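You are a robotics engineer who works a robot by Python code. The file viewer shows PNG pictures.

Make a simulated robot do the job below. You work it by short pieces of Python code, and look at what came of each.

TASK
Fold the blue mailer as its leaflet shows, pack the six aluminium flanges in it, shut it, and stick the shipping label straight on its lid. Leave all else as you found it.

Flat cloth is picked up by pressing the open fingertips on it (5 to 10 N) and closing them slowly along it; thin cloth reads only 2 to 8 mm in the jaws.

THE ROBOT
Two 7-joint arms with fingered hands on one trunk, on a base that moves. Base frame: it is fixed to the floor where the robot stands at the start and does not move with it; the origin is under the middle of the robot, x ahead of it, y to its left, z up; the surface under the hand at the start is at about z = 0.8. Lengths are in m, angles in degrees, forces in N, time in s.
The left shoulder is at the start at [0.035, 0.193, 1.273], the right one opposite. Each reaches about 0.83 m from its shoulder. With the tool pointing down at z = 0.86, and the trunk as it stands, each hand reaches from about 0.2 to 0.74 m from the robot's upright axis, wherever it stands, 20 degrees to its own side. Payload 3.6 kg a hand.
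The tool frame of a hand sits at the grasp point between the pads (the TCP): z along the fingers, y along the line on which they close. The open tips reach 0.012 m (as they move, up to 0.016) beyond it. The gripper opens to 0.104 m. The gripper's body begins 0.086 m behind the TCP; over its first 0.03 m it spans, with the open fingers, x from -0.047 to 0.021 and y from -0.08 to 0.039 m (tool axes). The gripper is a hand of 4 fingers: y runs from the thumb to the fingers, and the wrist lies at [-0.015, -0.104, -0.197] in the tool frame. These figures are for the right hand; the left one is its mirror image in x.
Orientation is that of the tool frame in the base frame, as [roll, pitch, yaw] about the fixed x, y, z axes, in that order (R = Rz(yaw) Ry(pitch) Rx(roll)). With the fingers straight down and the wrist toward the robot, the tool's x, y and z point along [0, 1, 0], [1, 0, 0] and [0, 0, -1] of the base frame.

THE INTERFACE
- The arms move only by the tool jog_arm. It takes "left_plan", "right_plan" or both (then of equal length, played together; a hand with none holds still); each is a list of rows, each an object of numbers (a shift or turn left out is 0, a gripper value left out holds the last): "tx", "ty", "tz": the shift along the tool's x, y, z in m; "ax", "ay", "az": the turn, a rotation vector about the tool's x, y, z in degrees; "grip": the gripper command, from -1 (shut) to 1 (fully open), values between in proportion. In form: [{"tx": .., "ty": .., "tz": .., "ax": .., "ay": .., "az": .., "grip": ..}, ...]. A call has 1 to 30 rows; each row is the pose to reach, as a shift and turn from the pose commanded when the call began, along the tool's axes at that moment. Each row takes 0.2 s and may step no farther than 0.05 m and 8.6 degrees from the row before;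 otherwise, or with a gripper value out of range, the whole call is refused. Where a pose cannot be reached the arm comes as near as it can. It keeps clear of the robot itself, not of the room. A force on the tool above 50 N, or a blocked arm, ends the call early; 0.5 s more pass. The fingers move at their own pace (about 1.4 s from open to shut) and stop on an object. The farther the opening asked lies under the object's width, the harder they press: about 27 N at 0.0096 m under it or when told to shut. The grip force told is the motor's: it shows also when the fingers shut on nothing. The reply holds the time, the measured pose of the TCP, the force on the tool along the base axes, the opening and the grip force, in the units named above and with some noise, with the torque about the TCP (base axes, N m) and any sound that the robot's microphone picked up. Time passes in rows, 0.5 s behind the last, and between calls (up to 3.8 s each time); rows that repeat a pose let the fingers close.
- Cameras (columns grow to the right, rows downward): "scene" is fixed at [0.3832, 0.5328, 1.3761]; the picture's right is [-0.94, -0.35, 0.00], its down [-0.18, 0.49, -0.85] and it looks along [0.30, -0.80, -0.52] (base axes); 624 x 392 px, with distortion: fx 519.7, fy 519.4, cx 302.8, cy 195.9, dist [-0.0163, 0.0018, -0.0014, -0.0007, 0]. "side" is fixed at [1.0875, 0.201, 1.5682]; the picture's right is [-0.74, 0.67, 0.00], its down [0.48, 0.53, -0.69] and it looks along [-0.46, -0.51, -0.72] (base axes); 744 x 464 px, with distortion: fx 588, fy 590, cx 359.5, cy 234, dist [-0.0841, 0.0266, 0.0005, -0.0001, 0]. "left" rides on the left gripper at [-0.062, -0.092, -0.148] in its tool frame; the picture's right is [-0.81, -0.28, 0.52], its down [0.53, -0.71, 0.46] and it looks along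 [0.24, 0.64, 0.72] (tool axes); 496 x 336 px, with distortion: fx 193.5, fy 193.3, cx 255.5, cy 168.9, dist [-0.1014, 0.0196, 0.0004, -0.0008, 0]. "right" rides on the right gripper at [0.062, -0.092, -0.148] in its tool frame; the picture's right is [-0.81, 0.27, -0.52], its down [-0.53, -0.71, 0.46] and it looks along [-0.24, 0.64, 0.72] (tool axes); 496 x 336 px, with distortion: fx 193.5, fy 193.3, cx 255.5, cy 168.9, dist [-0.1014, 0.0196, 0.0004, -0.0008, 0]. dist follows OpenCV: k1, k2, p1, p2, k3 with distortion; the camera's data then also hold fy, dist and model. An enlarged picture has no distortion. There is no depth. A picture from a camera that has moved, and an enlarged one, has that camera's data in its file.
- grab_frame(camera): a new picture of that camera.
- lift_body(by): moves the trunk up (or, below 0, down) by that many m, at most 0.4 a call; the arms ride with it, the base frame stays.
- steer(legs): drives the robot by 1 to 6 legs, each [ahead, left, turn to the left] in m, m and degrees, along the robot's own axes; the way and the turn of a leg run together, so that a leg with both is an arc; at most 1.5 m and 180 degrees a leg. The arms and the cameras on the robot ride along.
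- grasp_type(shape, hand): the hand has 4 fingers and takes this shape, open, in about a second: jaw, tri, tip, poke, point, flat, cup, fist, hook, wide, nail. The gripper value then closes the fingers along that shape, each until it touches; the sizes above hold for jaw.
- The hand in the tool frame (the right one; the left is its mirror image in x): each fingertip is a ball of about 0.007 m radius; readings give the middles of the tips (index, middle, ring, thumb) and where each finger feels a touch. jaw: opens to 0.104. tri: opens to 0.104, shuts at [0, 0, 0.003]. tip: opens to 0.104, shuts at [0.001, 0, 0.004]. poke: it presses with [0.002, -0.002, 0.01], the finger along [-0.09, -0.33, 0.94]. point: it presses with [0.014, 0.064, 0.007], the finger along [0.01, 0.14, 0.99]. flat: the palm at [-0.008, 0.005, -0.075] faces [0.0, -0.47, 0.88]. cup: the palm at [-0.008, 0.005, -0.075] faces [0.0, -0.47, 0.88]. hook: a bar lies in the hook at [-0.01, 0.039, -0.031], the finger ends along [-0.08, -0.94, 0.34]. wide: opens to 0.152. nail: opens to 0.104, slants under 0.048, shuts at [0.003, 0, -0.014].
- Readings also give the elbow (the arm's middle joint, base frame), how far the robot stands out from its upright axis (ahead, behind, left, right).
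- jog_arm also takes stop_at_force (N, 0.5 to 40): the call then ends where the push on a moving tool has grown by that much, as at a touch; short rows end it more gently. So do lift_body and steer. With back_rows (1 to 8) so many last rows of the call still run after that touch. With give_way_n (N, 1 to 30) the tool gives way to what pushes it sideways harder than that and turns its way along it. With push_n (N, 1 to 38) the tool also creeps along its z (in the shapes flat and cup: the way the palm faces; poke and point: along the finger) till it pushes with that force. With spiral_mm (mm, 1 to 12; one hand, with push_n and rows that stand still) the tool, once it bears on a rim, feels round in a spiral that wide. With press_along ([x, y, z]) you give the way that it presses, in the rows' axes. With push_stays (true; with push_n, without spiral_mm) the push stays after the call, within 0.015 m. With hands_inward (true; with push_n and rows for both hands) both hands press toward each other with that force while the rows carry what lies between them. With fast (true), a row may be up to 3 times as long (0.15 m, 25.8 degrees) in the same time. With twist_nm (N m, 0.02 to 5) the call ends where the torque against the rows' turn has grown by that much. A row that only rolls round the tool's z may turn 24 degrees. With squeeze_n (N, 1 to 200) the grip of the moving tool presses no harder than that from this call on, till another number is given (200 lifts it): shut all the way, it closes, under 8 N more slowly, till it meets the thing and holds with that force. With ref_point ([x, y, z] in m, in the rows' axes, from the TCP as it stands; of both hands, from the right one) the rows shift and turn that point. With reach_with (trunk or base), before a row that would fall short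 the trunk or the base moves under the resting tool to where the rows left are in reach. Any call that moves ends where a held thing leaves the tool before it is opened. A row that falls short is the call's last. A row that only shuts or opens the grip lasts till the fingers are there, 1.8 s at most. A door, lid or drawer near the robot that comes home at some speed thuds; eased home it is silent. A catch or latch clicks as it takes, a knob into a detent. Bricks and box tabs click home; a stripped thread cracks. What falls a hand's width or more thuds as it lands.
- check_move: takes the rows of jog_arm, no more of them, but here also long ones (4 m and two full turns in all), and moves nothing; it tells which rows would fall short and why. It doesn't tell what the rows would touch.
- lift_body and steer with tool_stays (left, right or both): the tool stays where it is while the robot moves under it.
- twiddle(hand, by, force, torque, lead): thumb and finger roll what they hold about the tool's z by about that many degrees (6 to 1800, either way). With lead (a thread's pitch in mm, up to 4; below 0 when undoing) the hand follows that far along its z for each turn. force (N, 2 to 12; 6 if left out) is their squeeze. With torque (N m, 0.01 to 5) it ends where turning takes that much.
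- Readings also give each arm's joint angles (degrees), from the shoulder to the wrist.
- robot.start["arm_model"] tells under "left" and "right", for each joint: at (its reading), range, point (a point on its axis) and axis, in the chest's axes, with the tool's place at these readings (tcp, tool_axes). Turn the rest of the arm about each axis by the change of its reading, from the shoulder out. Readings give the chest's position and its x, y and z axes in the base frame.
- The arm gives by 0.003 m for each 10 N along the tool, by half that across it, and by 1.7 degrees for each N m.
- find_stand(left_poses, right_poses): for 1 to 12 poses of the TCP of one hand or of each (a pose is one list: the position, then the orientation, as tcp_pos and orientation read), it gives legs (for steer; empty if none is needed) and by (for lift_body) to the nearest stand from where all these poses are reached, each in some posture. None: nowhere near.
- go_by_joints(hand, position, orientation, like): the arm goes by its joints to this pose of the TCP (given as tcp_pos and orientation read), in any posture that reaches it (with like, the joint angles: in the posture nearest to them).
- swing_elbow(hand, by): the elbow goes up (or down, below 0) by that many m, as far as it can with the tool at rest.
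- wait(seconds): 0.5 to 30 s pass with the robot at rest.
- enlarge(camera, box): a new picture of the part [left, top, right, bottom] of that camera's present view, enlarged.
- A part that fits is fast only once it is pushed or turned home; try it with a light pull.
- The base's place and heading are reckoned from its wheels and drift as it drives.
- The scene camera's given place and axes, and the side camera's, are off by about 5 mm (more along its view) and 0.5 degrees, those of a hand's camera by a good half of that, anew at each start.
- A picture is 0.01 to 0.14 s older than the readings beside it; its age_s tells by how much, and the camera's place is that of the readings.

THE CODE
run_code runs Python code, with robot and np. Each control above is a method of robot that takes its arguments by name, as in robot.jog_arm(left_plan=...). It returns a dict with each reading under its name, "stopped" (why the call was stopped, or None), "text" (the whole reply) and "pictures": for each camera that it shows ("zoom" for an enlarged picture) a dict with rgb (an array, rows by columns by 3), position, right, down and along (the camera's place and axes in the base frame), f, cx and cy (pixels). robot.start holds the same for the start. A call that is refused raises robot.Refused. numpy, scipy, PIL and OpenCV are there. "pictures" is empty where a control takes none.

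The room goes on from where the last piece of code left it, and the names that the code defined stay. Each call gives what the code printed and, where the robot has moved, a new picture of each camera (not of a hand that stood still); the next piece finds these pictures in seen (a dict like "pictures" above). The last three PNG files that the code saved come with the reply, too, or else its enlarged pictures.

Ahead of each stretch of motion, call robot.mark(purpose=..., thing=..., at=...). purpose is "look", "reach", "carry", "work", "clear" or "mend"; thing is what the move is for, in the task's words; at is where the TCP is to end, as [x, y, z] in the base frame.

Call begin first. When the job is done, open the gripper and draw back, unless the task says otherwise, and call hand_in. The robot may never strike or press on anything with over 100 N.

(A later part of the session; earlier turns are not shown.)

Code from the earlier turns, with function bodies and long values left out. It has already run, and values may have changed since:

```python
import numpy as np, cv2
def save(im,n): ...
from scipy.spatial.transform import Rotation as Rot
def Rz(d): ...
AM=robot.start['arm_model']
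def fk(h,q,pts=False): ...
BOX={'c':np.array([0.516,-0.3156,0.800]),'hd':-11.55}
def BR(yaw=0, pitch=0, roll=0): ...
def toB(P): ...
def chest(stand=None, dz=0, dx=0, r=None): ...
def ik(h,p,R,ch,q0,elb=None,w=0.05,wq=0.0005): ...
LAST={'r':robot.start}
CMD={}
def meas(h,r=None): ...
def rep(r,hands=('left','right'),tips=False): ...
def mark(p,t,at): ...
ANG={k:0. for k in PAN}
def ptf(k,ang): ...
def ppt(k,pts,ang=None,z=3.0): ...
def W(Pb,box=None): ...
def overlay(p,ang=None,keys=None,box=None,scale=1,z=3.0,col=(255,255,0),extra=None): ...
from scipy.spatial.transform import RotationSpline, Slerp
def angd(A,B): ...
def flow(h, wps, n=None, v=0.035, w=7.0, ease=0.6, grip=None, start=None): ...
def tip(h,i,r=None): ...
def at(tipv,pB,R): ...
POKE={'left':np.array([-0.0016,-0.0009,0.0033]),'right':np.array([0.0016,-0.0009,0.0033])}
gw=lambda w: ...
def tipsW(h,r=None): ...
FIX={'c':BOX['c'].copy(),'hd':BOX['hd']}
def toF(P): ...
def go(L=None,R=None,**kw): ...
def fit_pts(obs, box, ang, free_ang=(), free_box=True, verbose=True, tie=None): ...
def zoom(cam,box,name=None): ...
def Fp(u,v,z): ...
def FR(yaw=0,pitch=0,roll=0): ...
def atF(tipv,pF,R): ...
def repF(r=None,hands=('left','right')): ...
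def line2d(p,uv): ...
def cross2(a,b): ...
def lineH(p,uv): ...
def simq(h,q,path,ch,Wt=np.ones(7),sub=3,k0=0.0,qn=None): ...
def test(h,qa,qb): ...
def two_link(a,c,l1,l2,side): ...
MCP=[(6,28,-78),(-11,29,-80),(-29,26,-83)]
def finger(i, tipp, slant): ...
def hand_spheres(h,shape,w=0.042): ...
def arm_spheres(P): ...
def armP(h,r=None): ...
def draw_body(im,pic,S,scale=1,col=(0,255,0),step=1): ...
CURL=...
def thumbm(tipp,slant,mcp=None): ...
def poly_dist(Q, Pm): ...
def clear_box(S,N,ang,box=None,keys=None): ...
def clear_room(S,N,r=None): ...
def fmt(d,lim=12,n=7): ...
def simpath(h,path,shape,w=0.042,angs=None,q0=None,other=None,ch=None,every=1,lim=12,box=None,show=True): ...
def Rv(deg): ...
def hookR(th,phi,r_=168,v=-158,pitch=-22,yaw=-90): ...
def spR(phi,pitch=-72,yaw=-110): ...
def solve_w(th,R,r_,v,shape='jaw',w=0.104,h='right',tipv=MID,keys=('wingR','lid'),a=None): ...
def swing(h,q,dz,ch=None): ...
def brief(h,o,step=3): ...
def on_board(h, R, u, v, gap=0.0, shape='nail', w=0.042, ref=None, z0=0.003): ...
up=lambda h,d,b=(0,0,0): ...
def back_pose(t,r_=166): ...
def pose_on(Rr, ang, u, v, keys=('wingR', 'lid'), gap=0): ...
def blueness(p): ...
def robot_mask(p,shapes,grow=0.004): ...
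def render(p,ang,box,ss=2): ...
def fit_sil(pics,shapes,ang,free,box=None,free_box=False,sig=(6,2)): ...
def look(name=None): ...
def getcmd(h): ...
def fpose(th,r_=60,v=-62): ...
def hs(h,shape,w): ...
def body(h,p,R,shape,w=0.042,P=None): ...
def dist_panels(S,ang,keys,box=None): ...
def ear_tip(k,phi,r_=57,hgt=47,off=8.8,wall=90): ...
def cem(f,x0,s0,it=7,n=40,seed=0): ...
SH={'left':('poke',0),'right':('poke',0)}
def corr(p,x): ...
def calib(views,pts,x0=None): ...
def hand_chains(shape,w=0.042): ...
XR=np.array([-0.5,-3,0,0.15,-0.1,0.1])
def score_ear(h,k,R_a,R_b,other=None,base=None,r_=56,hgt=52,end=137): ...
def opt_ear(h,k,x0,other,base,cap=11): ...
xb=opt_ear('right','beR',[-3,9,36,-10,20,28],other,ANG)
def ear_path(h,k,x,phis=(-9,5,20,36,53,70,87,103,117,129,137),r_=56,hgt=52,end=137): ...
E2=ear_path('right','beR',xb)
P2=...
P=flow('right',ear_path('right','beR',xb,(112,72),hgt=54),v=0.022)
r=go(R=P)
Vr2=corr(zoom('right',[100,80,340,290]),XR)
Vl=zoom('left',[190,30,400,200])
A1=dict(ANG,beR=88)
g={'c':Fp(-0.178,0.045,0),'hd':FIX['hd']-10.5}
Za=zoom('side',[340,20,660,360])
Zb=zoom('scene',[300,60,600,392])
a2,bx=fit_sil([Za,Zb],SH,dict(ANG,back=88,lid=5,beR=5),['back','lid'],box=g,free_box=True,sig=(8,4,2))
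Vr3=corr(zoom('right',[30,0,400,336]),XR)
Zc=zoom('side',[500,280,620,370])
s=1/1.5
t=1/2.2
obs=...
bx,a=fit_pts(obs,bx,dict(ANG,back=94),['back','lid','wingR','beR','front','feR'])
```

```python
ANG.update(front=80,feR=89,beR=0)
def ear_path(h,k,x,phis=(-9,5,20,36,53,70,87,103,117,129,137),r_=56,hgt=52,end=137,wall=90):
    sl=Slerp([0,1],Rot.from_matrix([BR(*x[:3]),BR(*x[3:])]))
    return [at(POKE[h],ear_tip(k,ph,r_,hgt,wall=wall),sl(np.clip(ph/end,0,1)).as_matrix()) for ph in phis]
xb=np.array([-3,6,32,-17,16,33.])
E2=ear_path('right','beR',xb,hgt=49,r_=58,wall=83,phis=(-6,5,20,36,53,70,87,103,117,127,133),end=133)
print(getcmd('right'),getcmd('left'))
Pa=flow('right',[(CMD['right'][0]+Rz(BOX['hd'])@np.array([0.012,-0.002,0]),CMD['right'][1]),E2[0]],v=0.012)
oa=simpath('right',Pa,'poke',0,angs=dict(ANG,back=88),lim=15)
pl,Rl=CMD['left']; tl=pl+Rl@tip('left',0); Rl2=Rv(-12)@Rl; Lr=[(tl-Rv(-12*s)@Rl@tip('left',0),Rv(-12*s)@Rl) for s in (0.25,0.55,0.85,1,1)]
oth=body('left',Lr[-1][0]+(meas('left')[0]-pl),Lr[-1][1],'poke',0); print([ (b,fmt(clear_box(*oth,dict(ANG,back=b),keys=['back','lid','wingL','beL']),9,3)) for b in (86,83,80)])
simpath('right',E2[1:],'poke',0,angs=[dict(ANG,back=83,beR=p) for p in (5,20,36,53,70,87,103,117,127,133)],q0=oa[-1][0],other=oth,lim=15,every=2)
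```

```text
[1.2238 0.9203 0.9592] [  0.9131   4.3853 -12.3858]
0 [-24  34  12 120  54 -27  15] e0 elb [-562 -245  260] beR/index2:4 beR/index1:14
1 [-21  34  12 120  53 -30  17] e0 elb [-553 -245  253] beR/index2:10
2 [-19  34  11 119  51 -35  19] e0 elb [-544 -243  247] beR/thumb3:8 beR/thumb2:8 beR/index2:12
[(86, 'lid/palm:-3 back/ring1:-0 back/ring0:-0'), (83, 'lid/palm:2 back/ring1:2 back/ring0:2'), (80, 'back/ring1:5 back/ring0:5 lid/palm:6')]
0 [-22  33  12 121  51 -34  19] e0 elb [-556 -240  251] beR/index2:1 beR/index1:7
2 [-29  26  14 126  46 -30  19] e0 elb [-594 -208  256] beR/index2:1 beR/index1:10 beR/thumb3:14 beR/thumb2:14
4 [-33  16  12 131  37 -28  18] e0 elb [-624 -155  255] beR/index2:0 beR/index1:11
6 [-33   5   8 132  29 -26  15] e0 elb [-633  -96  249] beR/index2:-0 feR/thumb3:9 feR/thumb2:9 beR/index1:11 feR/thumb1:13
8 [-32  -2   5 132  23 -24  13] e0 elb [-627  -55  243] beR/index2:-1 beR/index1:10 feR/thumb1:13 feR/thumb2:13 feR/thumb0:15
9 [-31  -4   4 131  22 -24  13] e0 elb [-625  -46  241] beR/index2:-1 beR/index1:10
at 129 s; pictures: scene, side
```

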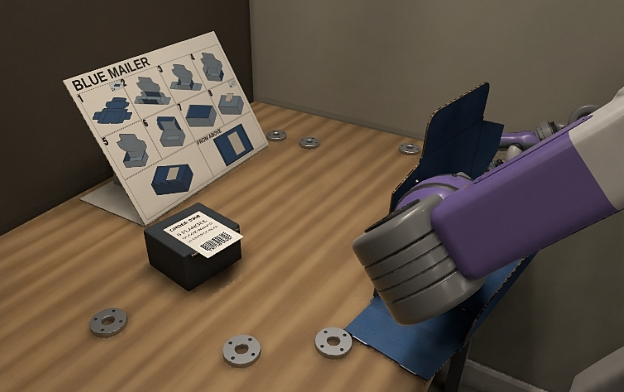

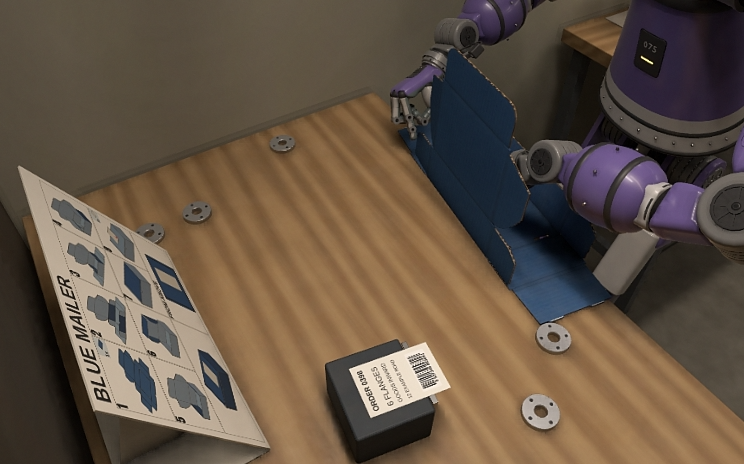

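```python
rep(LAST['r'],tips=True)
print('xb',xb)
def sp(h,P):
    for w in P: print('   ',(toB(w[0]+w[1]@POKE[h])*1000).round(1),'tcp',(toB(w[0])*1000).round(0),'z',(w[1][:,2]@Rz(BOX['hd'])).round(2),'y',(w[1][:,1]@Rz(BOX['hd'])).round(2))
print('CMD');sp('left',[CMD['left']]);sp('right',[CMD['right']])
print('Pa');sp('right',Pa);print('Lr');sp('left',Lr);print('E2');sp('right',E2)
a,b=look()
save(overlay(a),'a.png'); save(overlay(b),'b.png')
c=robot.grab_frame(camera='side')['pictures']['side']; save(cv2.resize(c['rgb'],None,fx=1.5,fy=1.5),'c.png')
```

```text
t 128.8 stopped: None
  left tcpB [ 33.  -11.4  12.5] F [ 0.2 -3.7 22.1] w 0.0 ff 0.1 elbowB [-0.082  0.382  0.284] q [  66   30 -101  109   24  -29   18]
    tipsB [[33.6, -16.3, 8.9], [31.9, 1.6, 58.9], [45.3, 9.8, 67.5], [18.9, -5.1, 50.9]]
  right tcpB [  82.  -181.5   57.1] F [-0.2  0.6 -0.2] w 0.0001 ff 0.0 elbowB [-0.329 -0.359  0.26 ] q [-25  34  12 121  54 -26  14]
    tipsB [[82.3, -178.8, 55.8], [70.5, -213.3, 91.0], [66.3, -231.8, 89.2], [71.1, -197.7, 93.8]]
   | left_touch: [[-0.0041, 0.0084, 0.0117], -, -, -]
   | right joints allow a turn about the tool's z of: [60.0, -10.0]
xb [ -3.   6.  32. -17.  16.  33.]
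CMD
    [31.1 -7.1 -3.5] tcp [32. -7.  0.] z [ 0.17 -0.13 -0.98] y [ 0.26 -0.95  0.17]
    [  82.5 -177.1   56. ] tcp [  83. -180.   58.] z [ 0.19  0.52 -0.83] y [ 0.98 -0.05  0.2 ]
Pa
    [  90.2 -179.4   56. ] tcp [  90. -183.   58.] z [ 0.19  0.52 -0.83] y [ 0.98 -0.05  0.2 ]
    [  96.5 -177.4   54.5] tcp [  97. -181.   57.] z [ 0.16  0.52 -0.84] y [ 0.99 -0.05  0.16]
    [  97.7 -172.3   48.3] tcp [  98. -175.   50.] z [ 0.12  0.52 -0.84] y [ 0.99 -0.05  0.1 ]
Lr
    [31.1 -7.1 -3.4] tcp [32. -7.  0.] z [ 0.12 -0.13 -0.98] y [ 0.27 -0.95  0.16]
    [31.1 -7.1 -3.3] tcp [33. -7.  0.] z [ 0.06 -0.13 -0.99] y [ 0.28 -0.95  0.14]
    [31.2 -7.1 -3.2] tcp [33. -7.  0.] z [-0.   -0.13 -0.99] y [ 0.29 -0.95  0.12]
    [31.2 -7.1 -3.1] tcp [33. -7.  0.] z [-0.03 -0.13 -0.99] y [ 0.29 -0.95  0.12]
    [31.2 -7.1 -3.1] tcp [33. -7.  0.] z [-0.03 -0.13 -0.99] y [ 0.29 -0.95  0.12]
E2
    [  97.7 -172.3   48.3] tcp [  98. -175.   50.] z [ 0.12  0.52 -0.84] y [ 0.99 -0.05  0.1 ]
    [  86.7 -174.    49.7] tcp [  87. -177.   52.] z [ 0.13  0.52 -0.84] y [ 0.99 -0.06  0.11]
    [  71.5 -173.    51.5] tcp [  72. -176.   54.] z [ 0.16  0.52 -0.84] y [ 0.99 -0.09  0.13]
    [  56.2 -167.6   53.4] tcp [  56. -171.   55.] z [ 0.19  0.51 -0.84] y [ 0.98 -0.12  0.15]
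    [  42.3 -157.4   55.1] tcp [  42. -161.   57.] z [ 0.22  0.5  -0.83] y [ 0.97 -0.15  0.17]
    [  31.9 -143.6   56.4] tcp [  32. -147.   58.] z [ 0.26  0.49 -0.83] y [ 0.96 -0.18  0.2 ]
    [  25.9 -127.3   57.1] tcp [  26. -130.   59.] z [ 0.29  0.49 -0.82] y [ 0.95 -0.2   0.22]
    [  24.9 -111.    57.3] tcp [  25. -114.   59.] z [ 0.32  0.47 -0.82] y [ 0.94 -0.23  0.24]
    [ 27.7 -97.   56.9] tcp [  27. -100.   59.] z [ 0.35  0.47 -0.81] y [ 0.93 -0.25  0.26]
    [ 31.7 -87.6  56.4] tcp [ 31. -91.  58.] z [ 0.37  0.46 -0.81] y [ 0.92 -0.27  0.27]
    [ 34.9 -82.4  56. ] tcp [ 34. -85.  58.] z [ 0.38  0.45 -0.81] y [ 0.92 -0.28  0.28]
at 129 s; pictures: a.png, b.png, c.png
```

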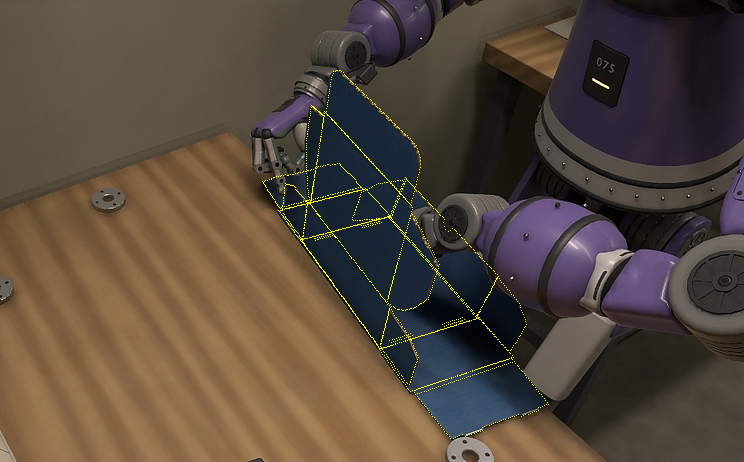

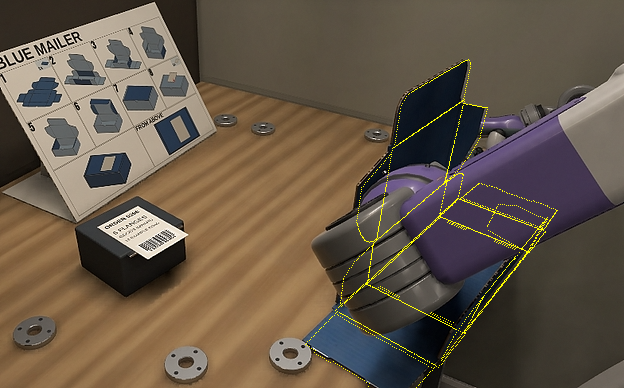

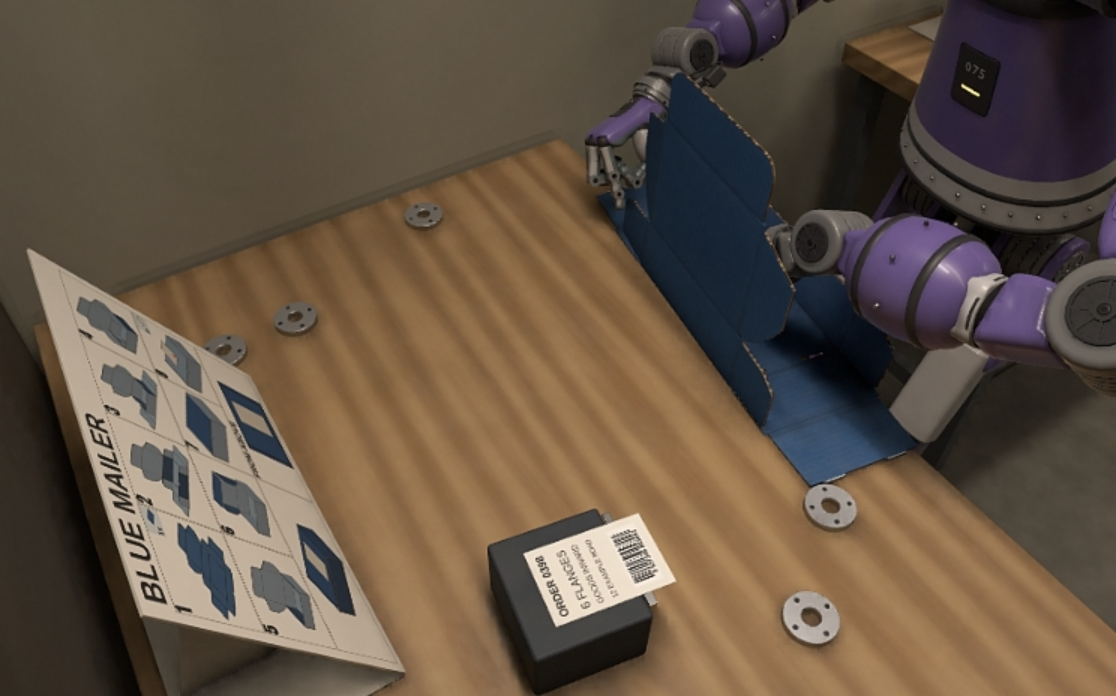

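```python
mark('mend','mailer back-right ear',Pa[-1][0])
r=go(R=Pa)
d=CMD['left'][1].T@np.array([0,0,-1.])
mark('work','mailer back wall',Lr[-1][0])
r=go(L=Lr,push_n=22,push_stays=True,press_along=[float(x) for x in d])
print(getcmd('left'))
a,b=look()
A2,B2=fit_sil([a],SH,ANG,['back','lid'],free_box=True)
save(overlay(a,A2,box=B2),'a.png'); save(overlay(b,A2,box=B2),'b.png')
```

```text
t 130.7 stopped: None
  right tcpB [  97.9 -174.9   51.2] F [0.  0.5 0.5] w 0.0001 ff 0.2 elbowB [-0.305 -0.354  0.248] q [-19  34  11 119  52 -34  20]
    tipsB [[98.1, -172.2, 49.9], [89.4, -207.1, 85.6], [85.0, -225.6, 84.0], [90.3, -191.6, 88.6]]
   | left_touch: [[-0.0062, -0.0034, 0.0083], -, -, -]
   | right joints allow a turn about the tool's z of: [90.0, -10.0]
t 131.8 stopped: None
  left tcpB [ 34.4 -14.8  10.7] F [ 2.2 -9.4 22.2] w 0.0 ff 0.1 elbowB [-0.037  0.364  0.32 ] q [  77   25 -110  103   48  -23   14]
    tipsB [[29.1, -10.2, 11.0], [43.2, -1.9, 56.3], [58.3, 6.4, 61.8], [28.9, -8.6, 51.3]]
   | left_touch: [[-0.0062, -0.0038, 0.0072], -, [0.0381, 0.0271, -0.0351], -]
   | left joints allow a turn about the tool's z of: [20.0, -140.0]
[  1.2771   7.4231 -11.3295]
sil {'back': 78.4, 'lid': 7.8} box [-180.4   46.5    0. ] -10.16
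at 132 s; pictures: scene, right, left, side, a.png, b.png
```

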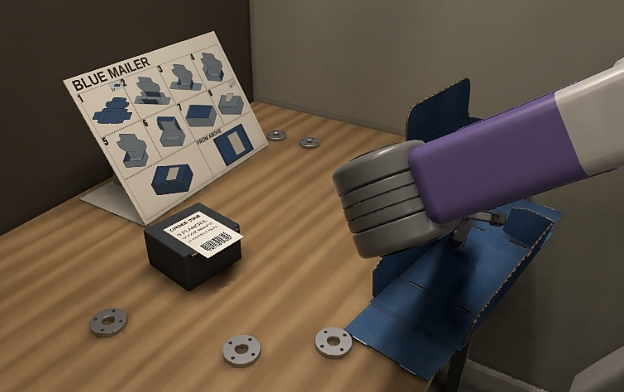

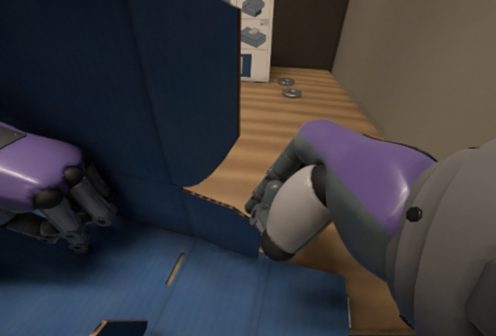

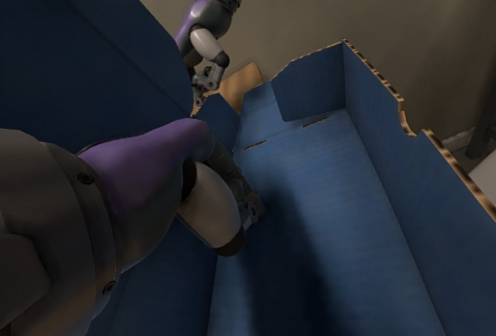

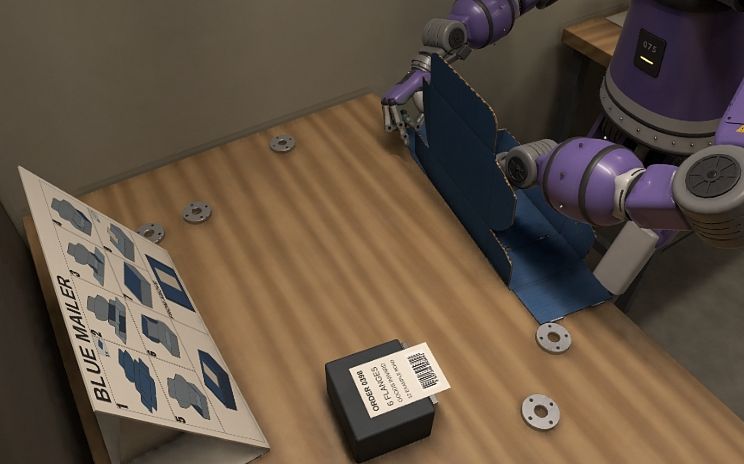

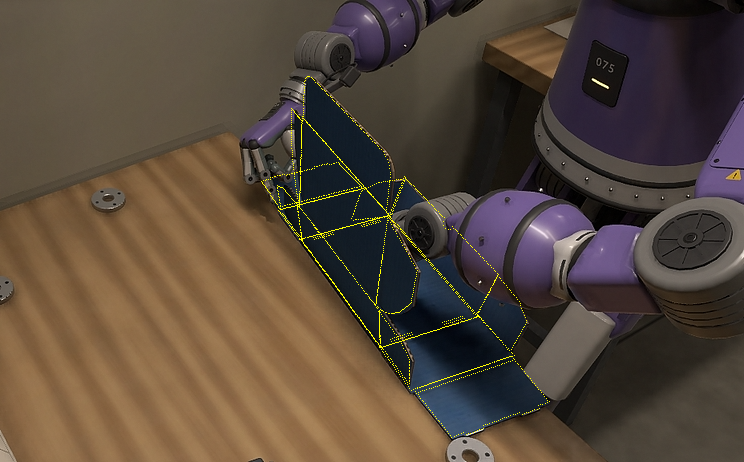

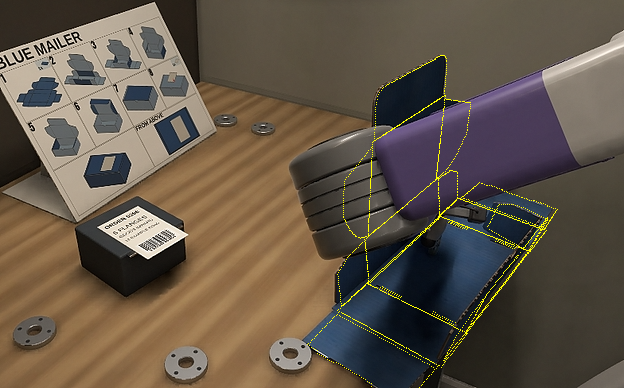

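```python
mark('work','mailer back-right ear',E2[-1][0])
r=go(R=E2[1:4],stop_at_force=4)
Fz=np.linalg.norm(r['right_contact_force'])
if not r['stopped'] and Fz<3.5:
    r=go(R=E2[4:]+[E2[-1]])
rep(r,['left'],True)
a,b=look()
A2,B2=fit_sil([a],SH,dict(ANG,back=83,beR=120),['back','lid'],free_box=True)
save(overlay(a,A2,box=B2),'a.png')
```

```text
t 134.0 stopped: None
  right tcpB [  56.5 -170.4   56.3] F [ 1.7 -0.1 -0.6] w 0.0001 ff 0.1 elbowB [-0.359 -0.329  0.258] q [-29  27  14 126  46 -30  19]
    tipsB [[58.5, -167.2, 54.8], [44.9, -201.8, 90.6], [39.6, -220.0, 88.9], [46.6, -186.3, 93.4]]
   | left_touch: [[-0.0069, -0.0073, 0.0073], -, [0.0384, 0.0266, -0.0345], -]
   | right_touch: [[0.0051, -0.0045, 0.0023], -, -, -]
   | right joints allow a turn about the tool's z of: [40.0, -290.0]
t 136.7 stopped: None
  right tcpB [ 33.4 -86.2  59. ] F [-1.1  0.2  0. ] w 0.0001 ff 0.1 elbowB [-0.423 -0.191  0.24 ] q [-32  -1   3 132  18 -23  19]
    tipsB [[35.6, -83.5, 57.7], [12.1, -114.4, 91.3], [3.9, -131.4, 88.9], [16.1, -99.4, 94.5]]
   | left_touch: [[-0.0069, -0.0079, 0.007], -, -, -]
   | right_touch: [[0.0054, 0.0044, 0.0114], -, -, -]
   | right joints allow a turn about the tool's z of: [0.0, -290.0]
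t 136.7 stopped: None
  left tcpB [ 34.4 -12.6   9.4] F [ 1.5 -5.  21.5] w 0.0 ff 0.2 elbowB [-0.035  0.367  0.322] q [  77   25 -110  102   48  -24   14]
    tipsB [[27.9, -4.3, 10.5], [43.1, -0.2, 55.1], [58.0, 8.6, 62.0], [28.9, -6.9, 50.0]]
   | left_touch: [[-0.0069, -0.0079, 0.007], -, -, -]
   | right_touch: [[0.0054, 0.0044, 0.0114], -, -, -]
   | right joints allow a turn about the tool's z of: [0.0, -290.0]
sil {'back': 85.6, 'lid': -5.9} box [-180.5   50.4    0. ] -10.26
at 137 s; pictures: scene, right, side, a.png
```

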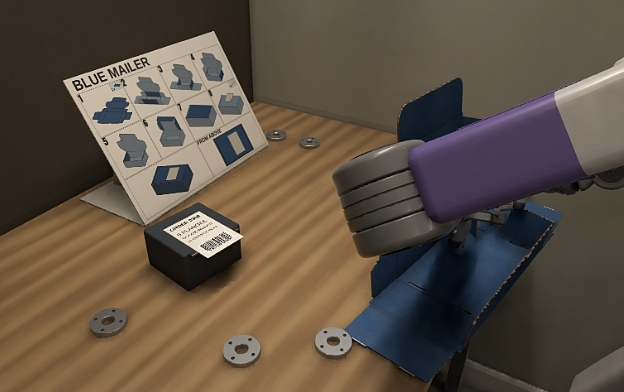

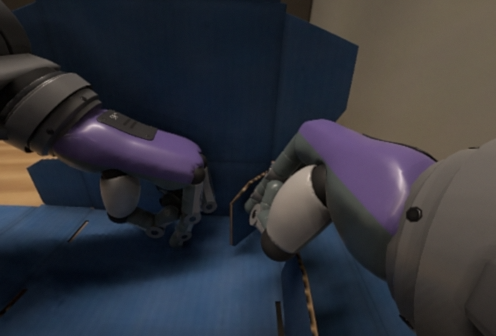

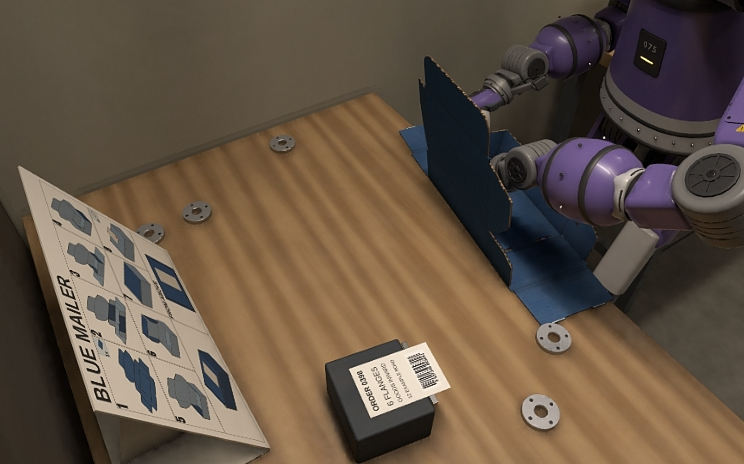

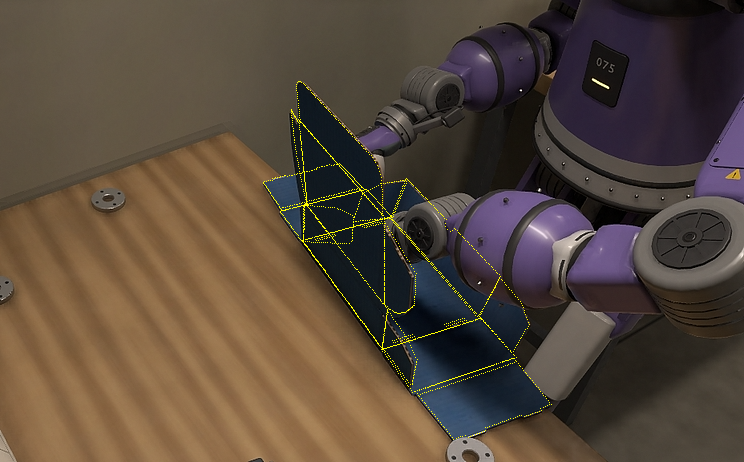

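```python
print(MCP,CURL)
for h in ('left','right'): print(h,AM[h]['range'],AM[h]['at'])
print(AM['right'])
print(LAST['r']['text'])
BOX.update(B2); print(toF(BOX['c']),BOX['hd']-FIX['hd'])
pr=corr(seen['right'],XR)
ANG.update(back=82,lid=-1,beR=130)
save(overlay(pr,scale=2),'a.png')
```

```text
[(6, 28, -78), (-11, 29, -80), (-29, 26, -83)] [[(array([-11.,  29., -80.]), 10), (array([-10.,  38., -31.]), 9), (array([-10.,  12., -29.]), 8.3), (array([ -9.,  -4., -47.]), 7.3)], [(array([-29.,  26., -83.]), 10), (array([-27.,  32., -35.]), 9), (array([-26.,   6., -35.]), 8.3), (array([-25.,  -7., -55.]), 7.3)]]
left [[-66.0, 170.0], [-23.0, 147.0], [-147.0, 147.0], [2.0, 144.0], [-164.0, 164.0], [-115.0, 115.0], [-172.0, 172.0]] [70.51, 35.11, -57.14, 120.18, 33.71, -97.74, 63.05]
right [[-66.0, 170.0], [-23.0, 147.0], [-147.0, 147.0], [2.0, 144.0], [-164.0, 164.0], [-115.0, 115.0], [-172.0, 172.0]] [6.08, 97.53, 1.14, 137.52, 55.85, -56.61, 61.4]
{'at': [6.08, 97.53, 1.14, 137.52, 55.85, -56.61, 61.4], 'range': [[-66.0, 170.0], [-23.0, 147.0], [-147.0, 147.0], [2.0, 144.0], [-164.0, 164.0], [-115.0, 115.0], [-172.0, 172.0]], 'point': [[0.02, -0.1246, 0.0], [0.02, -0.1926, 0.0], [0.0187, -0.2854, 0.0122], [0.0446, -0.5018, 0.0443], [0.1283, -0.4538, 0.0485], [0.2616, -0.3102, 0.0463], [0.3055, -0.3102, 0.0132]], 'axis': [[0.0, -1.0, 0.0], [-0.9944, 0.0, -0.106], [-0.0139, -0.9914, 0.1303], [-0.1248, 0.131, 0.9835], [0.6802, 0.7329, -0.0113], [0.5278, -0.4789, 0.7015], [0.7991, -0.0001, -0.6012]], 'slides': [False, False, False, False, False, False, False], 'tcp': [0.4164, -0.2953, -0.1144], 'tool_axes': [[0.0003, 1.0, 0.0001], [0.9611, -0.0003, 0.2763], [0.2763, 0.0001, -0.9611]]}
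t: 136.7
left_tcp_pos: [0.3814, -0.2627, 0.8094]
left_orientation: [173.6, 4.1, -3.6]
left_contact_force: [-0.4, -5.2, 21.5]
left_still pressing with: 22
left_ft_torque: [0.14, 0.13, 0.02]
left_grip_width: 0.0
left_finger_force: 0.2
left_shape: poke
left_fingertips: [[-0.0038, -0.0097, -0.0019], [0.0087, -0.0041, -0.0472], [0.025, -0.0072, -0.0557], [-0.0065, -0.0026, -0.0408]]
left_touch: [[-0.0069, -0.0079, 0.007], -, -, -]
left_joint angles: [77.0, 25.0, -110.3, 102.5, 48.4, -23.7, 14.0]
left_elbow: [0.4501, 0.1168, 1.1216]
right_tcp_pos: [0.3545, -0.3312, 0.859]
right_orientation: [161.2, -32.0, 62.8]
right_contact_force: [-1.0, 0.6, 0.0]
right_ft_torque: [-0.05, 0.03, -0.01]
right_grip_width: 0.0001
right_finger_force: 0.1
right_shape: poke
right_fingertips: [[0.0018, 0.0009, 0.0031], [-0.0087, -0.003, -0.047], [-0.0251, -0.0065, -0.056], [0.006, -0.0026, -0.0411]]
right_touch: [[0.0054, 0.0044, 0.0114], -, -, -]
right_joint angles: [-31.5, -0.8, 3.2, 131.5, 17.6, -23.4, 19.1]
right_elbow: [-0.1093, -0.2682, 1.0398]
right joints allow a turn about the tool's z of: [0.0, -290.0]
trunk travel left (down, up): [-0.495, 0.041]
robot x, y, heading: [0.1046, -0.1186, -11.8]
stands out: [0.375, 0.26, 0.367, 0.276]
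chest position: [0.1195, -0.1193, 1.2795]
chest axes: [[0.941, -0.1944, -0.2771], [0.2024, 0.9793, 0.0003], [0.2714, -0.0564, 0.9608]]
[-0.1805  0.0504  0.    ] -10.264711097576468
at 137 s; pictures: a.png
```

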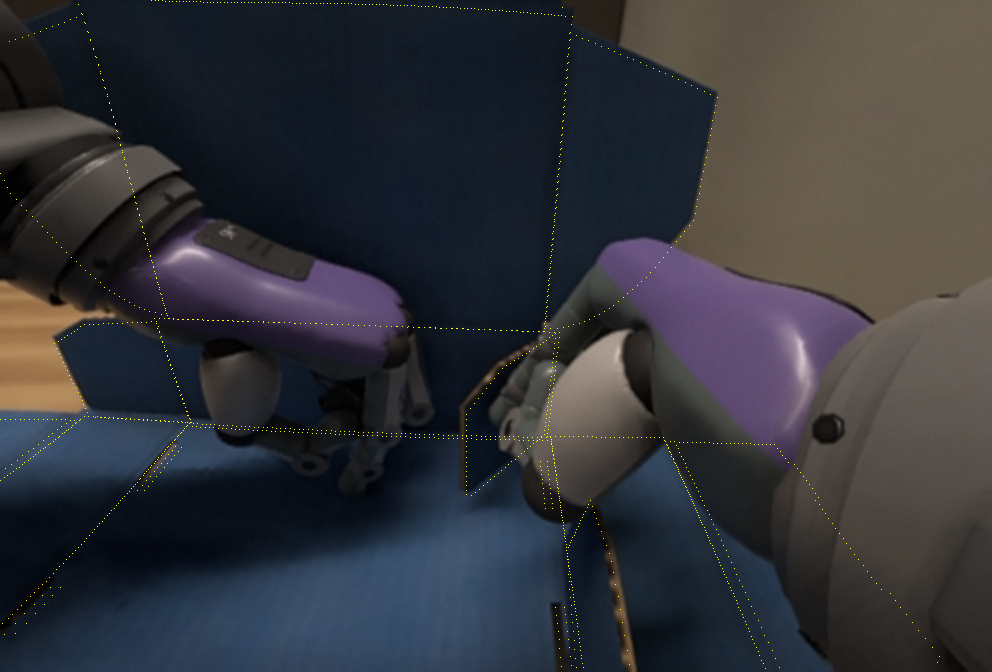

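```python
def ftip(h,w,i=1):
    y=w/2+0.0073; s=1 if h=='right' else -1
    return np.array([[0.006*s,y,0.003],[-0.011*s,y,0.004],[-0.028*s,y,0.0],[0,-y,0.002]][i])
def flapA(sd,th,al,be=None,base=None):
    a=dict(base or ANG); a['side'+sd]=th; a['sp'+sd]=al; a['in'+sd]=al if be is None else be; return a
def MR(h,y,p,r): return BR(y,p,r) if h=='right' else BR(-y,p,-r)
def flap_pose(h,a,R,w,u,r_,gap=0,i=1):
    # fingertip i over the point (u, r_ from the base crease) of the flap's outer face, hand just touching the flap
    sd='R' if h=='right' else 'L'; s=-1 if sd=='R' else 1; k='in'+sd if r_>83 else 'side'+sd
    Rk,t=ptf(k,a); n=Rz(BOX['hd'])@Rk@np.array([0,0,-1.]); P=W(ppt(k,[(u,s*(118.5+r_),0)],a))[0]
    for off in np.arange(0.09,0.0,-0.0005):
        p=P+n*off-R@ftip(h,w,i); S,N=body(h,p,R,'jaw',w); m_=np.char.startswith(N,'thumb')
        D=dist_panels(S[~m_],a,['in'+sd,'sp'+sd,'side'+sd])
        if D.min()<=gap: j=np.unravel_index(D.argmin(),D.shape); return (p,R),str(N[~m_][j[1]]),off*1000
    return (p,R),None,0
A0=dict(ANG,beR=90,feR=89)
w0=0.08
KF=[(0,0,(20,55,0),-55,115),(22,7,(22,53,0),-52,120),(45,11,(28,48,0),-48,125),(68,12,(38,40,0),-38,130),(88,13,(55,28,0),-22,134),(92,27,(72,18,0),-8,135),(92,44,(86,10,0),2,135)]
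def build(h,KF,base):
    sd='R' if h=='right' else 'L'; P=[];A=[]
    for th,al,o,u,r_ in KF:
        a=flapA(sd,th,al,base=base); p,nm,off=flap_pose(h,a,MR(h,*o),w0,u,r_); P.append(p);A.append(a)
        print(th,al,nm,round(off),'tip',(toB(p[0]+p[1]@ftip(h,w0))*1000).round(0),'thumb',(toB(p[0]+p[1]@ftip(h,w0,3))*1000).round(0))
    return P,A
PK,AK=build('right',KF,A0)
# way from the ear to under the flap
ret=ear_path('right','beR',xb,(112,85),wall=83)
ret[1]=(ret[1][0]+np.array([0,0,0.02]),ret[1][1])
way=[at(POKE['right'],(-0.01,-0.165,0.10),BR(-5,22,22)),at(POKE['right'],(-0.09,-0.215,0.085),BR(10,35,10))]
under=(PK[0][0]+np.array([0,0,-0.008]),PK[0][1]); pre=(under[0]-Rz(BOX['hd'])@np.array([0.045,0,-0.012]),under[1])
P1=flow('right',ret+way)
o=simpath('right',P1,'poke',0,angs=A0,every=2)
P2=flow('right',[pre,under],start=P1[-1][:2])
o2=simpath('right',P2,'jaw',w0,angs=A0,q0=o[-1][0],every=2)
o3=simpath('right',PK,'jaw',w0,angs=AK,q0=o2[-1][0])
```

```text
0 0 ring1 35 tip [ -55. -233.  -35.] thumb [-111. -242. -111.]
22 7 index1 29 tip [ -52. -243.   30.] thumb [-110. -255.  -44.]
45 11 index1 23 tip [ -48. -216.   90.] thumb [-110. -236.   21.]
68 12 index2 20 tip [ -38. -168.  127.] thumb [-103. -205.   67.]
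88 13 index2 15 tip [ -22. -114.  138.] thumb [ -79. -177.   95.]
92 27 index2 9 tip [ -8. -75. 121.] thumb [ -46. -158.   94.]
92 44 middle2 7 tip [  2. -59.  91.] thumb [ -15. -152.   77.]
0 [-33   5   5 133  22 -25  21] e0 elb [-632  -95  248] beR/index2:-4 beR/index1:-3 beR/middle2:8 beR/middle1:8
2 [-41  15  13 139  28 -24  20] e0 elb [-653 -151  286] 
4 [-59  23  14 135  25   5  13] e0 elb [-687 -188  371] 
6 [-66  26  12 125  20  27  11] e0 elb [-690 -206  407] 
0 [-62  26   9 117  18  35  10] e0 elb [-686 -204  388] 
2 [-46  24   0  88  12  57  10] e0 elb [-659 -188  315] 
4 [-29  20  -5  59   7  80   9] e0 elb [-607 -167  246] 
6 [-23  21  -6  56   7  76  10] e0 elb [-582 -171  228] inR/ring1:5 inR/ring0:5 inR/middle0:7 inR/middle1:7 inR/index1:10 inR/index0:10
0 [-25  21  -5  60   7  75  10] e0 elb [-590 -173  235] inR/ring1:-0 inR/middle1:2 inR/ring0:4 inR/middle0:5 inR/index1:5 inR/ring2:8 inR/index0:10
1 [-40  27   0  84  10  63  10] e0 elb [-635 -204  294] inR/index1:-0 inR/index2:2 inR/middle1:3 inR/middle0:4 inR/index0:7 inR/middle2:11 inR/ring1:12
2 [-54  33   6 106  11  49  10] e0 elb [-656 -234  358] inR/index1:-0 inR/index2:1 inR/index0:4
3 [-64  42  11 124  10  33  11] e0 elb [-642 -275  405] inR/index2:-0 inR/index1:7
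4 [-66  62  22 136  11  13  19] e31 elb [-554 -346  428] wall/elbow:-3 inR/index2:-0 inR/middle2:8
5 [-66  84  96 140 -43   2  82] e465 elb [-429 -382  476] wall/elbow:-39 inR/index2:-0 inR/middle2:2 wall/forearm:5 inR/ring2:8
6 [-40  56  31 144 -73  45 108] e119 elb [-544 -332  363] inR/middle2:-0 inR/index2:1 inR/ring2:4 wall/elbow:11
at 137 s; pictures: none, as the robot has not moved
```

```python
def nullscan(h,pose_,ch,q0,step=0.03,n=220):
    q,e1,e2,P=ik(h,pose_[0],pose_[1],ch,q0,wq=0.00001); cp,cR=ch; rng=np.array(AM[h]['range']); out=[]
    if e1>0.003: return out
    for sg in (1,-1):
        qq=q.copy(); a0,b0=fk(h,q); prev=None
        for i in range(n):
            a,b,P,Ax=fk(h,qq,True); J=np.vstack([np.cross(Ax,a-P).T,Ax.T]); nv=np.linalg.svd(J)[2][-1]
            nv=nv*(sg*np.sign(nv[2] if abs(nv[2])>0.05 else nv[1]) if prev is None else np.sign(nv@prev)); prev=nv
            mg=np.minimum(qq-rng[:,0],rng[:,1]-qq).min()
            if mg<0: break
            out.append((sg*i,qq.copy(),toF(cR@P[3]+cp)*1000,mg))
            qq=qq+np.degrees(nv*step+np.linalg.pinv(J)@np.r_[a0-a,Rot.from_matrix(b0@b.T).as_rotvec()])
    return sorted(out,key=lambda x:x[0])
ch=chest(r=LAST['r'])
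print('shoulder',toF(armP('right')[1]))
for i in (0,3,4,5,6):
    o_=nullscan('right',PK[i],ch,[-30,20,0,120,20,0,10])
    print('K',i)
    for x in o_[::7]: print('    ',x[1].round(0).astype(int),x[2].round(0),round(x[3]))
```

```text
shoulder [-0.4165 -0.0685  0.4739]
K 0
     [  23   40 -128   60  100  115  -18] [-410. -252.  220.] 0
     [  19   42 -119   60   94  111  -19] [-424. -258.  225.] 4
     [  15   43 -110   60   88  107  -19] [-437. -262.  229.] 8
     [  10   44 -101   60   82  104  -18] [-451. -265.  232.] 11
     [  6  45 -92  60  77 100 -18] [-466. -266.  235.] 15
     [  1  45 -83  60  71  97 -17] [-480. -265.  238.] 18
     [ -3  44 -74  60  66  94 -15] [-494. -262.  240.] 21
     [ -7  43 -65  60  60  91 -14] [-508. -258.  242.] 24
     [-11  41 -57  60  54  88 -12] [-522. -252.  243.] 27
     [-15  39 -48  60  48  85  -9] [-536. -245.  244.] 30
     [-18  36 -40  60  41  82  -7] [-549. -235.  244.] 33
     [-20  33 -31  60  34  80  -4] [-561. -224.  243.] 35
     [-22  30 -24  60  27  78   0] [-571. -211.  242.] 37
     [-24  27 -16  60  19  76   4] [-580. -197.  240.] 39
     [-25  23  -9  60  11  75   8] [-587. -182.  237.] 40
     [-25  20  -3  60   5  75  11] [-591. -168.  234.] 40
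     [-25  16   4  60  -3  75  16] [-594. -151.  229.] 39
     [-25  12  11  60 -11  75  20] [-595. -135.  225.] 35
     [-24   8  18  60 -19  76  24] [-593. -118.  220.] 31
     [-22   5  25  60 -27  78  28] [-589. -102.  214.] 28
     [-20   1  32  60 -35  80  32] [-582.  -86.  208.] 24
     [-18  -2  39  60 -42  83  35] [-573.  -72.  202.] 21
     [-15  -5  47  60 -50  86  38] [-562.  -59.  196.] 18
     [-12  -7  54  60 -57  89  41] [-549.  -48.  191.] 16
     [ -9 -10  62  60 -64  93  43] [-534.  -39.  185.] 13
     [ -5 -11  70  60 -71  97  45] [-518.  -32.  180.] 12
     [ -1 -12  78  60 -78 101  46] [-502.  -28.  175.] 11
     [  3 -13  86  60 -85 105  46] [-485.  -26.  171.] 10
     [  7 -13  94  60 -91 109  47] [-468.  -26.  168.] 6
     [ 11 -12 102  60 -99 114  46] [-450.  -29.  165.] 1
K 3
     [-66  51   7 124  28  36  -5] [-611. -308.  418.] 0
     [-65  47   9 124  20  34   2] [-627. -293.  413.] 1
     [-64  43  11 124  12  33  10] [-640. -278.  407.] 2
     [-63  39  13 124   5  32  16] [-650. -265.  401.] 3
     [-62  36  14 124  -3  32  24] [-660. -249.  395.] 4
     [-61  32  16 124 -11  33  31] [-668. -233.  387.] 5
     [-59  28  18 124 -20  34  39] [-676. -216.  379.] 7
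     [-58  24  20 124 -28  36  46] [-683. -197.  370.] 8
     [-56  20  22 124 -36  39  53] [-688. -176.  360.] 10
     [-54  15  24 124 -43  42  60] [-690. -153.  347.] 12
     [-52  10  27 124 -50  46  66] [-690. -128.  334.] 14
     [-49   4  31 124 -56  52  71] [-687. -100.  318.] 17
     [-45  -1  35 124 -62  58  75] [-678.  -73.  302.] 20
     [-41  -6  39 124 -67  64  79] [-665.  -45.  285.] 17
     [-36 -12  44 124 -71  71  82] [-648.  -20.  268.] 11
     [-31 -16  49 124 -75  78  84] [-627.    3.  253.] 7
     [-26 -20  55 124 -79  85  85] [-602.   22.  238.] 3
K 4
     [  -6  -23   61  136 -102  112   98] [-511.   32.  193.] 0
     [-12 -19  55 136 -99 105 100] [-542.   16.  199.] 4
     [-18 -15  50 136 -97  97 101] [-571.   -5.  209.] 8
     [-23 -10  45 136 -94  89 101] [-597.  -29.  221.] 8
     [-28  -5  41 136 -92  81 102] [-620.  -57.  236.] 8
     [-33   1  37 136 -90  73 102] [-638.  -87.  253.] 8
     [-38   7  33 136 -87  65 102] [-651. -119.  273.] 8
     [-42  14  30 136 -84  57 101] [-659. -152.  293.] 8
     [-46  21  28 136 -81  49 100] [-660. -185.  315.] 8
     [-49  27  26 136 -77  41  97] [-656. -217.  337.] 8
     [-53  34  24 136 -72  34  94] [-647. -245.  357.] 8
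     [-56  40  22 136 -65  28  89] [-635. -270.  375.] 8
     [-58  44  22 136 -58  23  83] [-623. -289.  390.] 8
     [-61  48  21 136 -50  19  76] [-612. -303.  401.] 5
     [-62  51  21 136 -42  17  68] [-602. -313.  409.] 4
     [-64  53  21 136 -33  15  60] [-593. -321.  416.] 2
     [-65  55  21 136 -25  14  52] [-585. -327.  421.] 1
K 5
     [  -3  -12   41  137 -115  115  103] [-497.  -19.  175.] 0
     [  -8   -7   37  137 -111  108  106] [-522.  -47.  180.] 7
     [ -12   -1   33  137 -108  100  109] [-543.  -78.  188.] 7
     [ -16    6   30  137 -105   92  111] [-561. -111.  199.] 7
     [ -20   13   26  137 -103   84  113] [-575. -145.  215.] 7
     [ -23   20   23  137 -101   76  115] [-583. -181.  233.] 7
     [-27  27  21 137 -98  68 116] [-585. -215.  254.] 7
     [-30  34  19 137 -96  60 118] [-582. -248.  278.] 7
     [-33  42  17 137 -94  51 119] [-574. -279.  303.] 7
     [-36  50  15 137 -92  43 119] [-560. -307.  330.] 7
     [-39  57  13 137 -90  35 120] [-541. -331.  357.] 7
     [-42  65  13 137 -87  26 119] [-518. -350.  383.] 7
     [-47  72  13 137 -83  19 117] [-493. -365.  407.] 7
     [-52  77  16 137 -78  13 114] [-472. -373.  425.] 7
     [-58  81  19 137 -71   9 108] [-457. -377.  436.] 7
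     [-63  83  23 137 -64   7 102] [-448. -379.  442.] 3
K 6
     [ 110   78 -147  130  106  -10  -64] [-343. -373.  455.] 0
     [ 103   80 -139  130  103  -12  -61] [-352. -374.  448.] 8
     [  96   81 -130  130  100  -14  -59] [-359. -375.  443.] 14
     [  88   82 -122  130   99  -15  -58] [-365. -375.  438.] 14
     [  80   83 -113  130   98  -17  -57] [-370. -376.  434.] 14
     [  71   83 -104  130   97  -18  -57] [-374. -376.  430.] 14
     [ 63  83 -96 130  96 -19 -56] [-378. -376.  427.] 14
     [ 55  83 -87 130  95 -20 -56] [-382. -376.  423.] 14
     [ 47  83 -78 130  95 -21 -56] [-385. -376.  420.] 14
     [ 39  83 -70 130  94 -22 -56] [-389. -375.  416.] 14
     [ 31  82 -61 130  93 -23 -55] [-394. -375.  412.] 14
     [ 22  81 -52 130  92 -25 -55] [-399. -374.  407.] 14
     [ 15  80 -43 130  92 -27 -55] [-405. -373.  401.] 14
     [  7  79 -35 130  91 -29 -55] [-413. -371.  393.] 14
     [  0  76 -26 130  89 -32 -55] [-424. -368.  381.] 14
     [ -6  72 -18 130  88 -37 -55] [-439. -361.  365.] 14
     [-10  66 -11 130  86 -44 -56] [-457. -350.  343.] 14
     [-12  60  -6 130  84 -50 -56] [-472. -336.  321.] 14
     [-13  53  -1 130  82 -58 -58] [-489. -315.  294.] 14
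     [-13  45   3 130  79 -66 -59] [-502. -289.  268.] 14
     [-12  38   7 130  77 -74 -61] [-511. -259.  244.] 14
     [-10  30  10 130  74 -81 -63] [-515. -226.  222.] 14
     [ -9  23  14 130  71 -89 -66] [-514. -192.  203.] 14
     [ -7  15  17 130  68 -97 -68] [-509. -157.  188.] 14
     [  -4    8   21  130   65 -104  -72] [-499. -121.  176.] 11
     [  -1    2   24  130   60 -111  -75] [-485.  -87.  169.] 4
at 137 s; pictures: none, as the robot has not moved
```

```python
def flap_pose(h,a,R,w,u,r_,gap=0,i=1):
    sd='R' if h=='right' else 'L'; s=-1 if sd=='R' else 1; k='in'+sd if r_>83 else 'side'+sd
    Rk,t=ptf(k,a); n=Rz(BOX['hd'])@Rk@np.array([0,0,-1.]); P=W(ppt(k,[(u,s*(118.5+r_),0)],a))[0]
    S0,N=body(h,P-R@ftip(h,w,i),R,'jaw',w); m_=np.char.startswith(N,'index')|np.char.startswith(N,'middle')|np.char.startswith(N,'ring')|(N=='palm')|(N=='flange'); S0=S0[m_]; N=N[m_]
    off=0.09
    for it in range(25):
        S=S0.copy(); S[:,:3]+=n*off; D=dist_panels(S,a,[k]); d=D.min()-gap
        if d<0.3 or off<0: break
        off-=d/1000
    return (P+n*off-R@ftip(h,w,i),R),str(N[D.argmin()]),off*1000
def pinch_pose(h,a,R,zt,u,gapT=2.0):
    # thumb on the outside of the side wall at height zt, opening such that the fingers touch the inner panel
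    sd='R' if h=='right' else 'L'; s=-1 if sd=='R' else 1
    T=W(ppt('side'+sd,[(u,s*(118.5+zt-1.5),-7.3-gapT)],a))[0]
    for w in np.arange(0.1,0.004,-0.001):
        p=T-R@ftip(h,w,3); S,N=body(h,p,R,'jaw',w); m_=~np.char.startswith(N,'thumb')
        D=dist_panels(S[m_],a,['in'+sd])
        if D.min()<=0.3: break
    Rk,t=ptf('in'+sd,a); q=(toB(p+R@ftip(h,w))-t)@Rk
    return (p,R),w,str(N[m_][D.argmin()]),abs(q[1])*1000-201.5
for al,pit,zt in [(44,14,70),(52,8,66),(60,2,60),(68,-4,53),(76,-8,46),(84,-10,42),(90,-10,40)]:
    a=flapA('R',90,al,base=A0); p,w,nm,rr=pinch_pose('right',a,BR(90,pit,0),zt,-8)
    print(al,pit,'w',round(w*1000),nm,'r',round(rr),'tip',(toB(p[0]+p[1]@ftip('right',w))*1000).round(0),'tcp',(toB(p[0])*1000).round(0))
```

```text
44 14 w 81 middle2 r 78 tip [  3. -36.  91.] tcp [ -8. -83.  84.]
52 8 w 66 middle2 r 64 tip [  3. -49.  75.] tcp [ -8. -90.  74.]
60 2 w 56 middle2 r 57 tip [  3. -59.  60.] tcp [ -8. -94.  63.]
68 -4 w 47 middle2 r 55 tip [  3. -68.  47.] tcp [ -8. -98.  53.]
76 -8 w 36 middle2 r 53 tip [  3. -79.  37.] tcp [  -8. -104.   44.]
84 -10 w 22 middle2 r 48 tip [  3. -94.  34.] tcp [  -8. -111.   41.]
90 -10 w 12 middle2 r 45 tip [   3. -103.   33.] tcp [  -8. -116.   40.]
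at 137 s; pictures: none, as the robot has not moved
```

```python
import time
w0=0.062
CFG=[(0,0,-55,112),(22,7,-52,116),(45,11,-46,120),(68,12,-36,124),(88,13,-22,128),(92,27,-8,133),(91,44,2,140)]
def raise_path(h,X,base,CFG=CFG,w=None):
    w=w or w0; sd='R' if h=='right' else 'L'; P=[];A=[]
    for (th,al,u,r_),o in zip(CFG,X):
        a=flapA(sd,th,al,base=base); p,nm,off=flap_pose(h,a,MR(h,*o),w,u,r_); P.append(p);A.append(a)
    return P,A
def pinch_path(h,base,yaw=90,roll=0,L=[(53,8,66),(60,2,60),(68,-4,53),(76,-8,46),(84,-10,42),(90,-10,40)]):
    sd='R' if h=='right' else 'L'; P=[];A=[];Ws=[]
    for al,pit,zt in L:
        a=flapA(sd,90,al,base=base); p,w,nm,rr=pinch_pose(h,a,MR(h,yaw,pit,roll),zt,-8); P.append(p);A.append(a);Ws.append(w)
    return P,A,Ws
PP,AP,WP=pinch_path('right',A0,yaw=86); print(WP)
rngq=np.array(AM['right']['range'])
def unX(x): 
    K=np.array(x[:12]).reshape(4,3); K=np.vstack([K,[86,14,0]]); t=[0,2,4,5,6]
    return np.array([np.interp(np.arange(7),t,K[:,j]) for j in range(3)]).T
qK0=o2[-1][0]
def evalR(x,verbose=False):
    X=unX(x); P,A=raise_path('right',X,A0)
    q,_,_,_=ik('right',P[0][0],P[0][1],ch,qK0,elb=Fp(-0.58,x[12]/1000,0.23),w=1.0)
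    path=flow('right',P[1:]+[PP[0],PP[2],PP[-1]],start=P[0],v=0.045,w=8,ease=0)
    o=simq('right',q,path,ch,sub=1); Q=np.array([a[0] for a in o]); mg=np.minimum(Q-rngq[:,0],rngq[:,1]-Q).min(); err=max(a[2] for a in o)*1000
    ev=min(toF(a[1][3])[1] for a in o)*1000; dq=np.abs(np.diff(np.vstack([q,Q]),axis=0)).max()
    cl=99
    for p,a in zip(P,A):
        S,N=body('right',p[0],p[1],'jaw',w0); cl=min(cl,dist_panels(S,a,['front','lid','wingR','back','feR']).min())
        far=np.isin(N,['palm','flange','wrist','cam','index0','middle0','ring0']); cl=min(cl,dist_panels(S[far],a,['inR']).min()+8)
    rot=sum(angd(a[1],b[1]) for a,b in zip(P,P[1:]))
    slope=np.degrees(np.arccos(-P[0][1][2,2]))
    sc=min(mg,10)+0.3*min(ev+300,0)-err-0.04*rot+min(cl,12)-0.5*max(dq-12,0)-1.5*max(50-slope,0)
    return sc,dict(mg=round(mg),ev=round(ev),err=round(err),cl=round(cl),rot=round(rot),dq=round(dq),q0=q.round(0),qe=Q[-1].round(0))
t0=time.time()
for x0 in ([20,52,0, 22,38,15, 35,15,15, 60,12,8, -150],[50,48,10, 60,42,12, 72,30,8, 80,22,4, -120]):
    print(evalR(np.array(x0,float)))
print(time.time()-t0)
```

```text
[np.float64(0.06099999999999997), np.float64(0.055999999999999966), np.float64(0.04799999999999996), np.float64(0.03699999999999995), np.float64(0.022999999999999937), np.float64(0.012999999999999928)]
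(np.float64(-173.35891417117824), {'mg': 0, 'ev': -380, 'err': 138, 'cl': 6, 'rot': 98, 'dq': 39, 'q0': array([-26.,  16.,   4.,  63.,  -4.,  70.,  16.]), 'qe': array([-58., 147.,   3., 130., 138.,  25., -64.])})
(np.float64(11.779764697033958), {'mg': 14, 'ev': -236, 'err': 0, 'cl': 6, 'rot': 50, 'dq': 13, 'q0': array([ -7.,  18.,  34.,  47., -66.,  99.,  49.]), 'qe': array([  -3.,   33.,   -6.,  130., -130.,   85.,  130.])})
0.6114087104797363
at 137 s; pictures: none, as the robot has not moved
```

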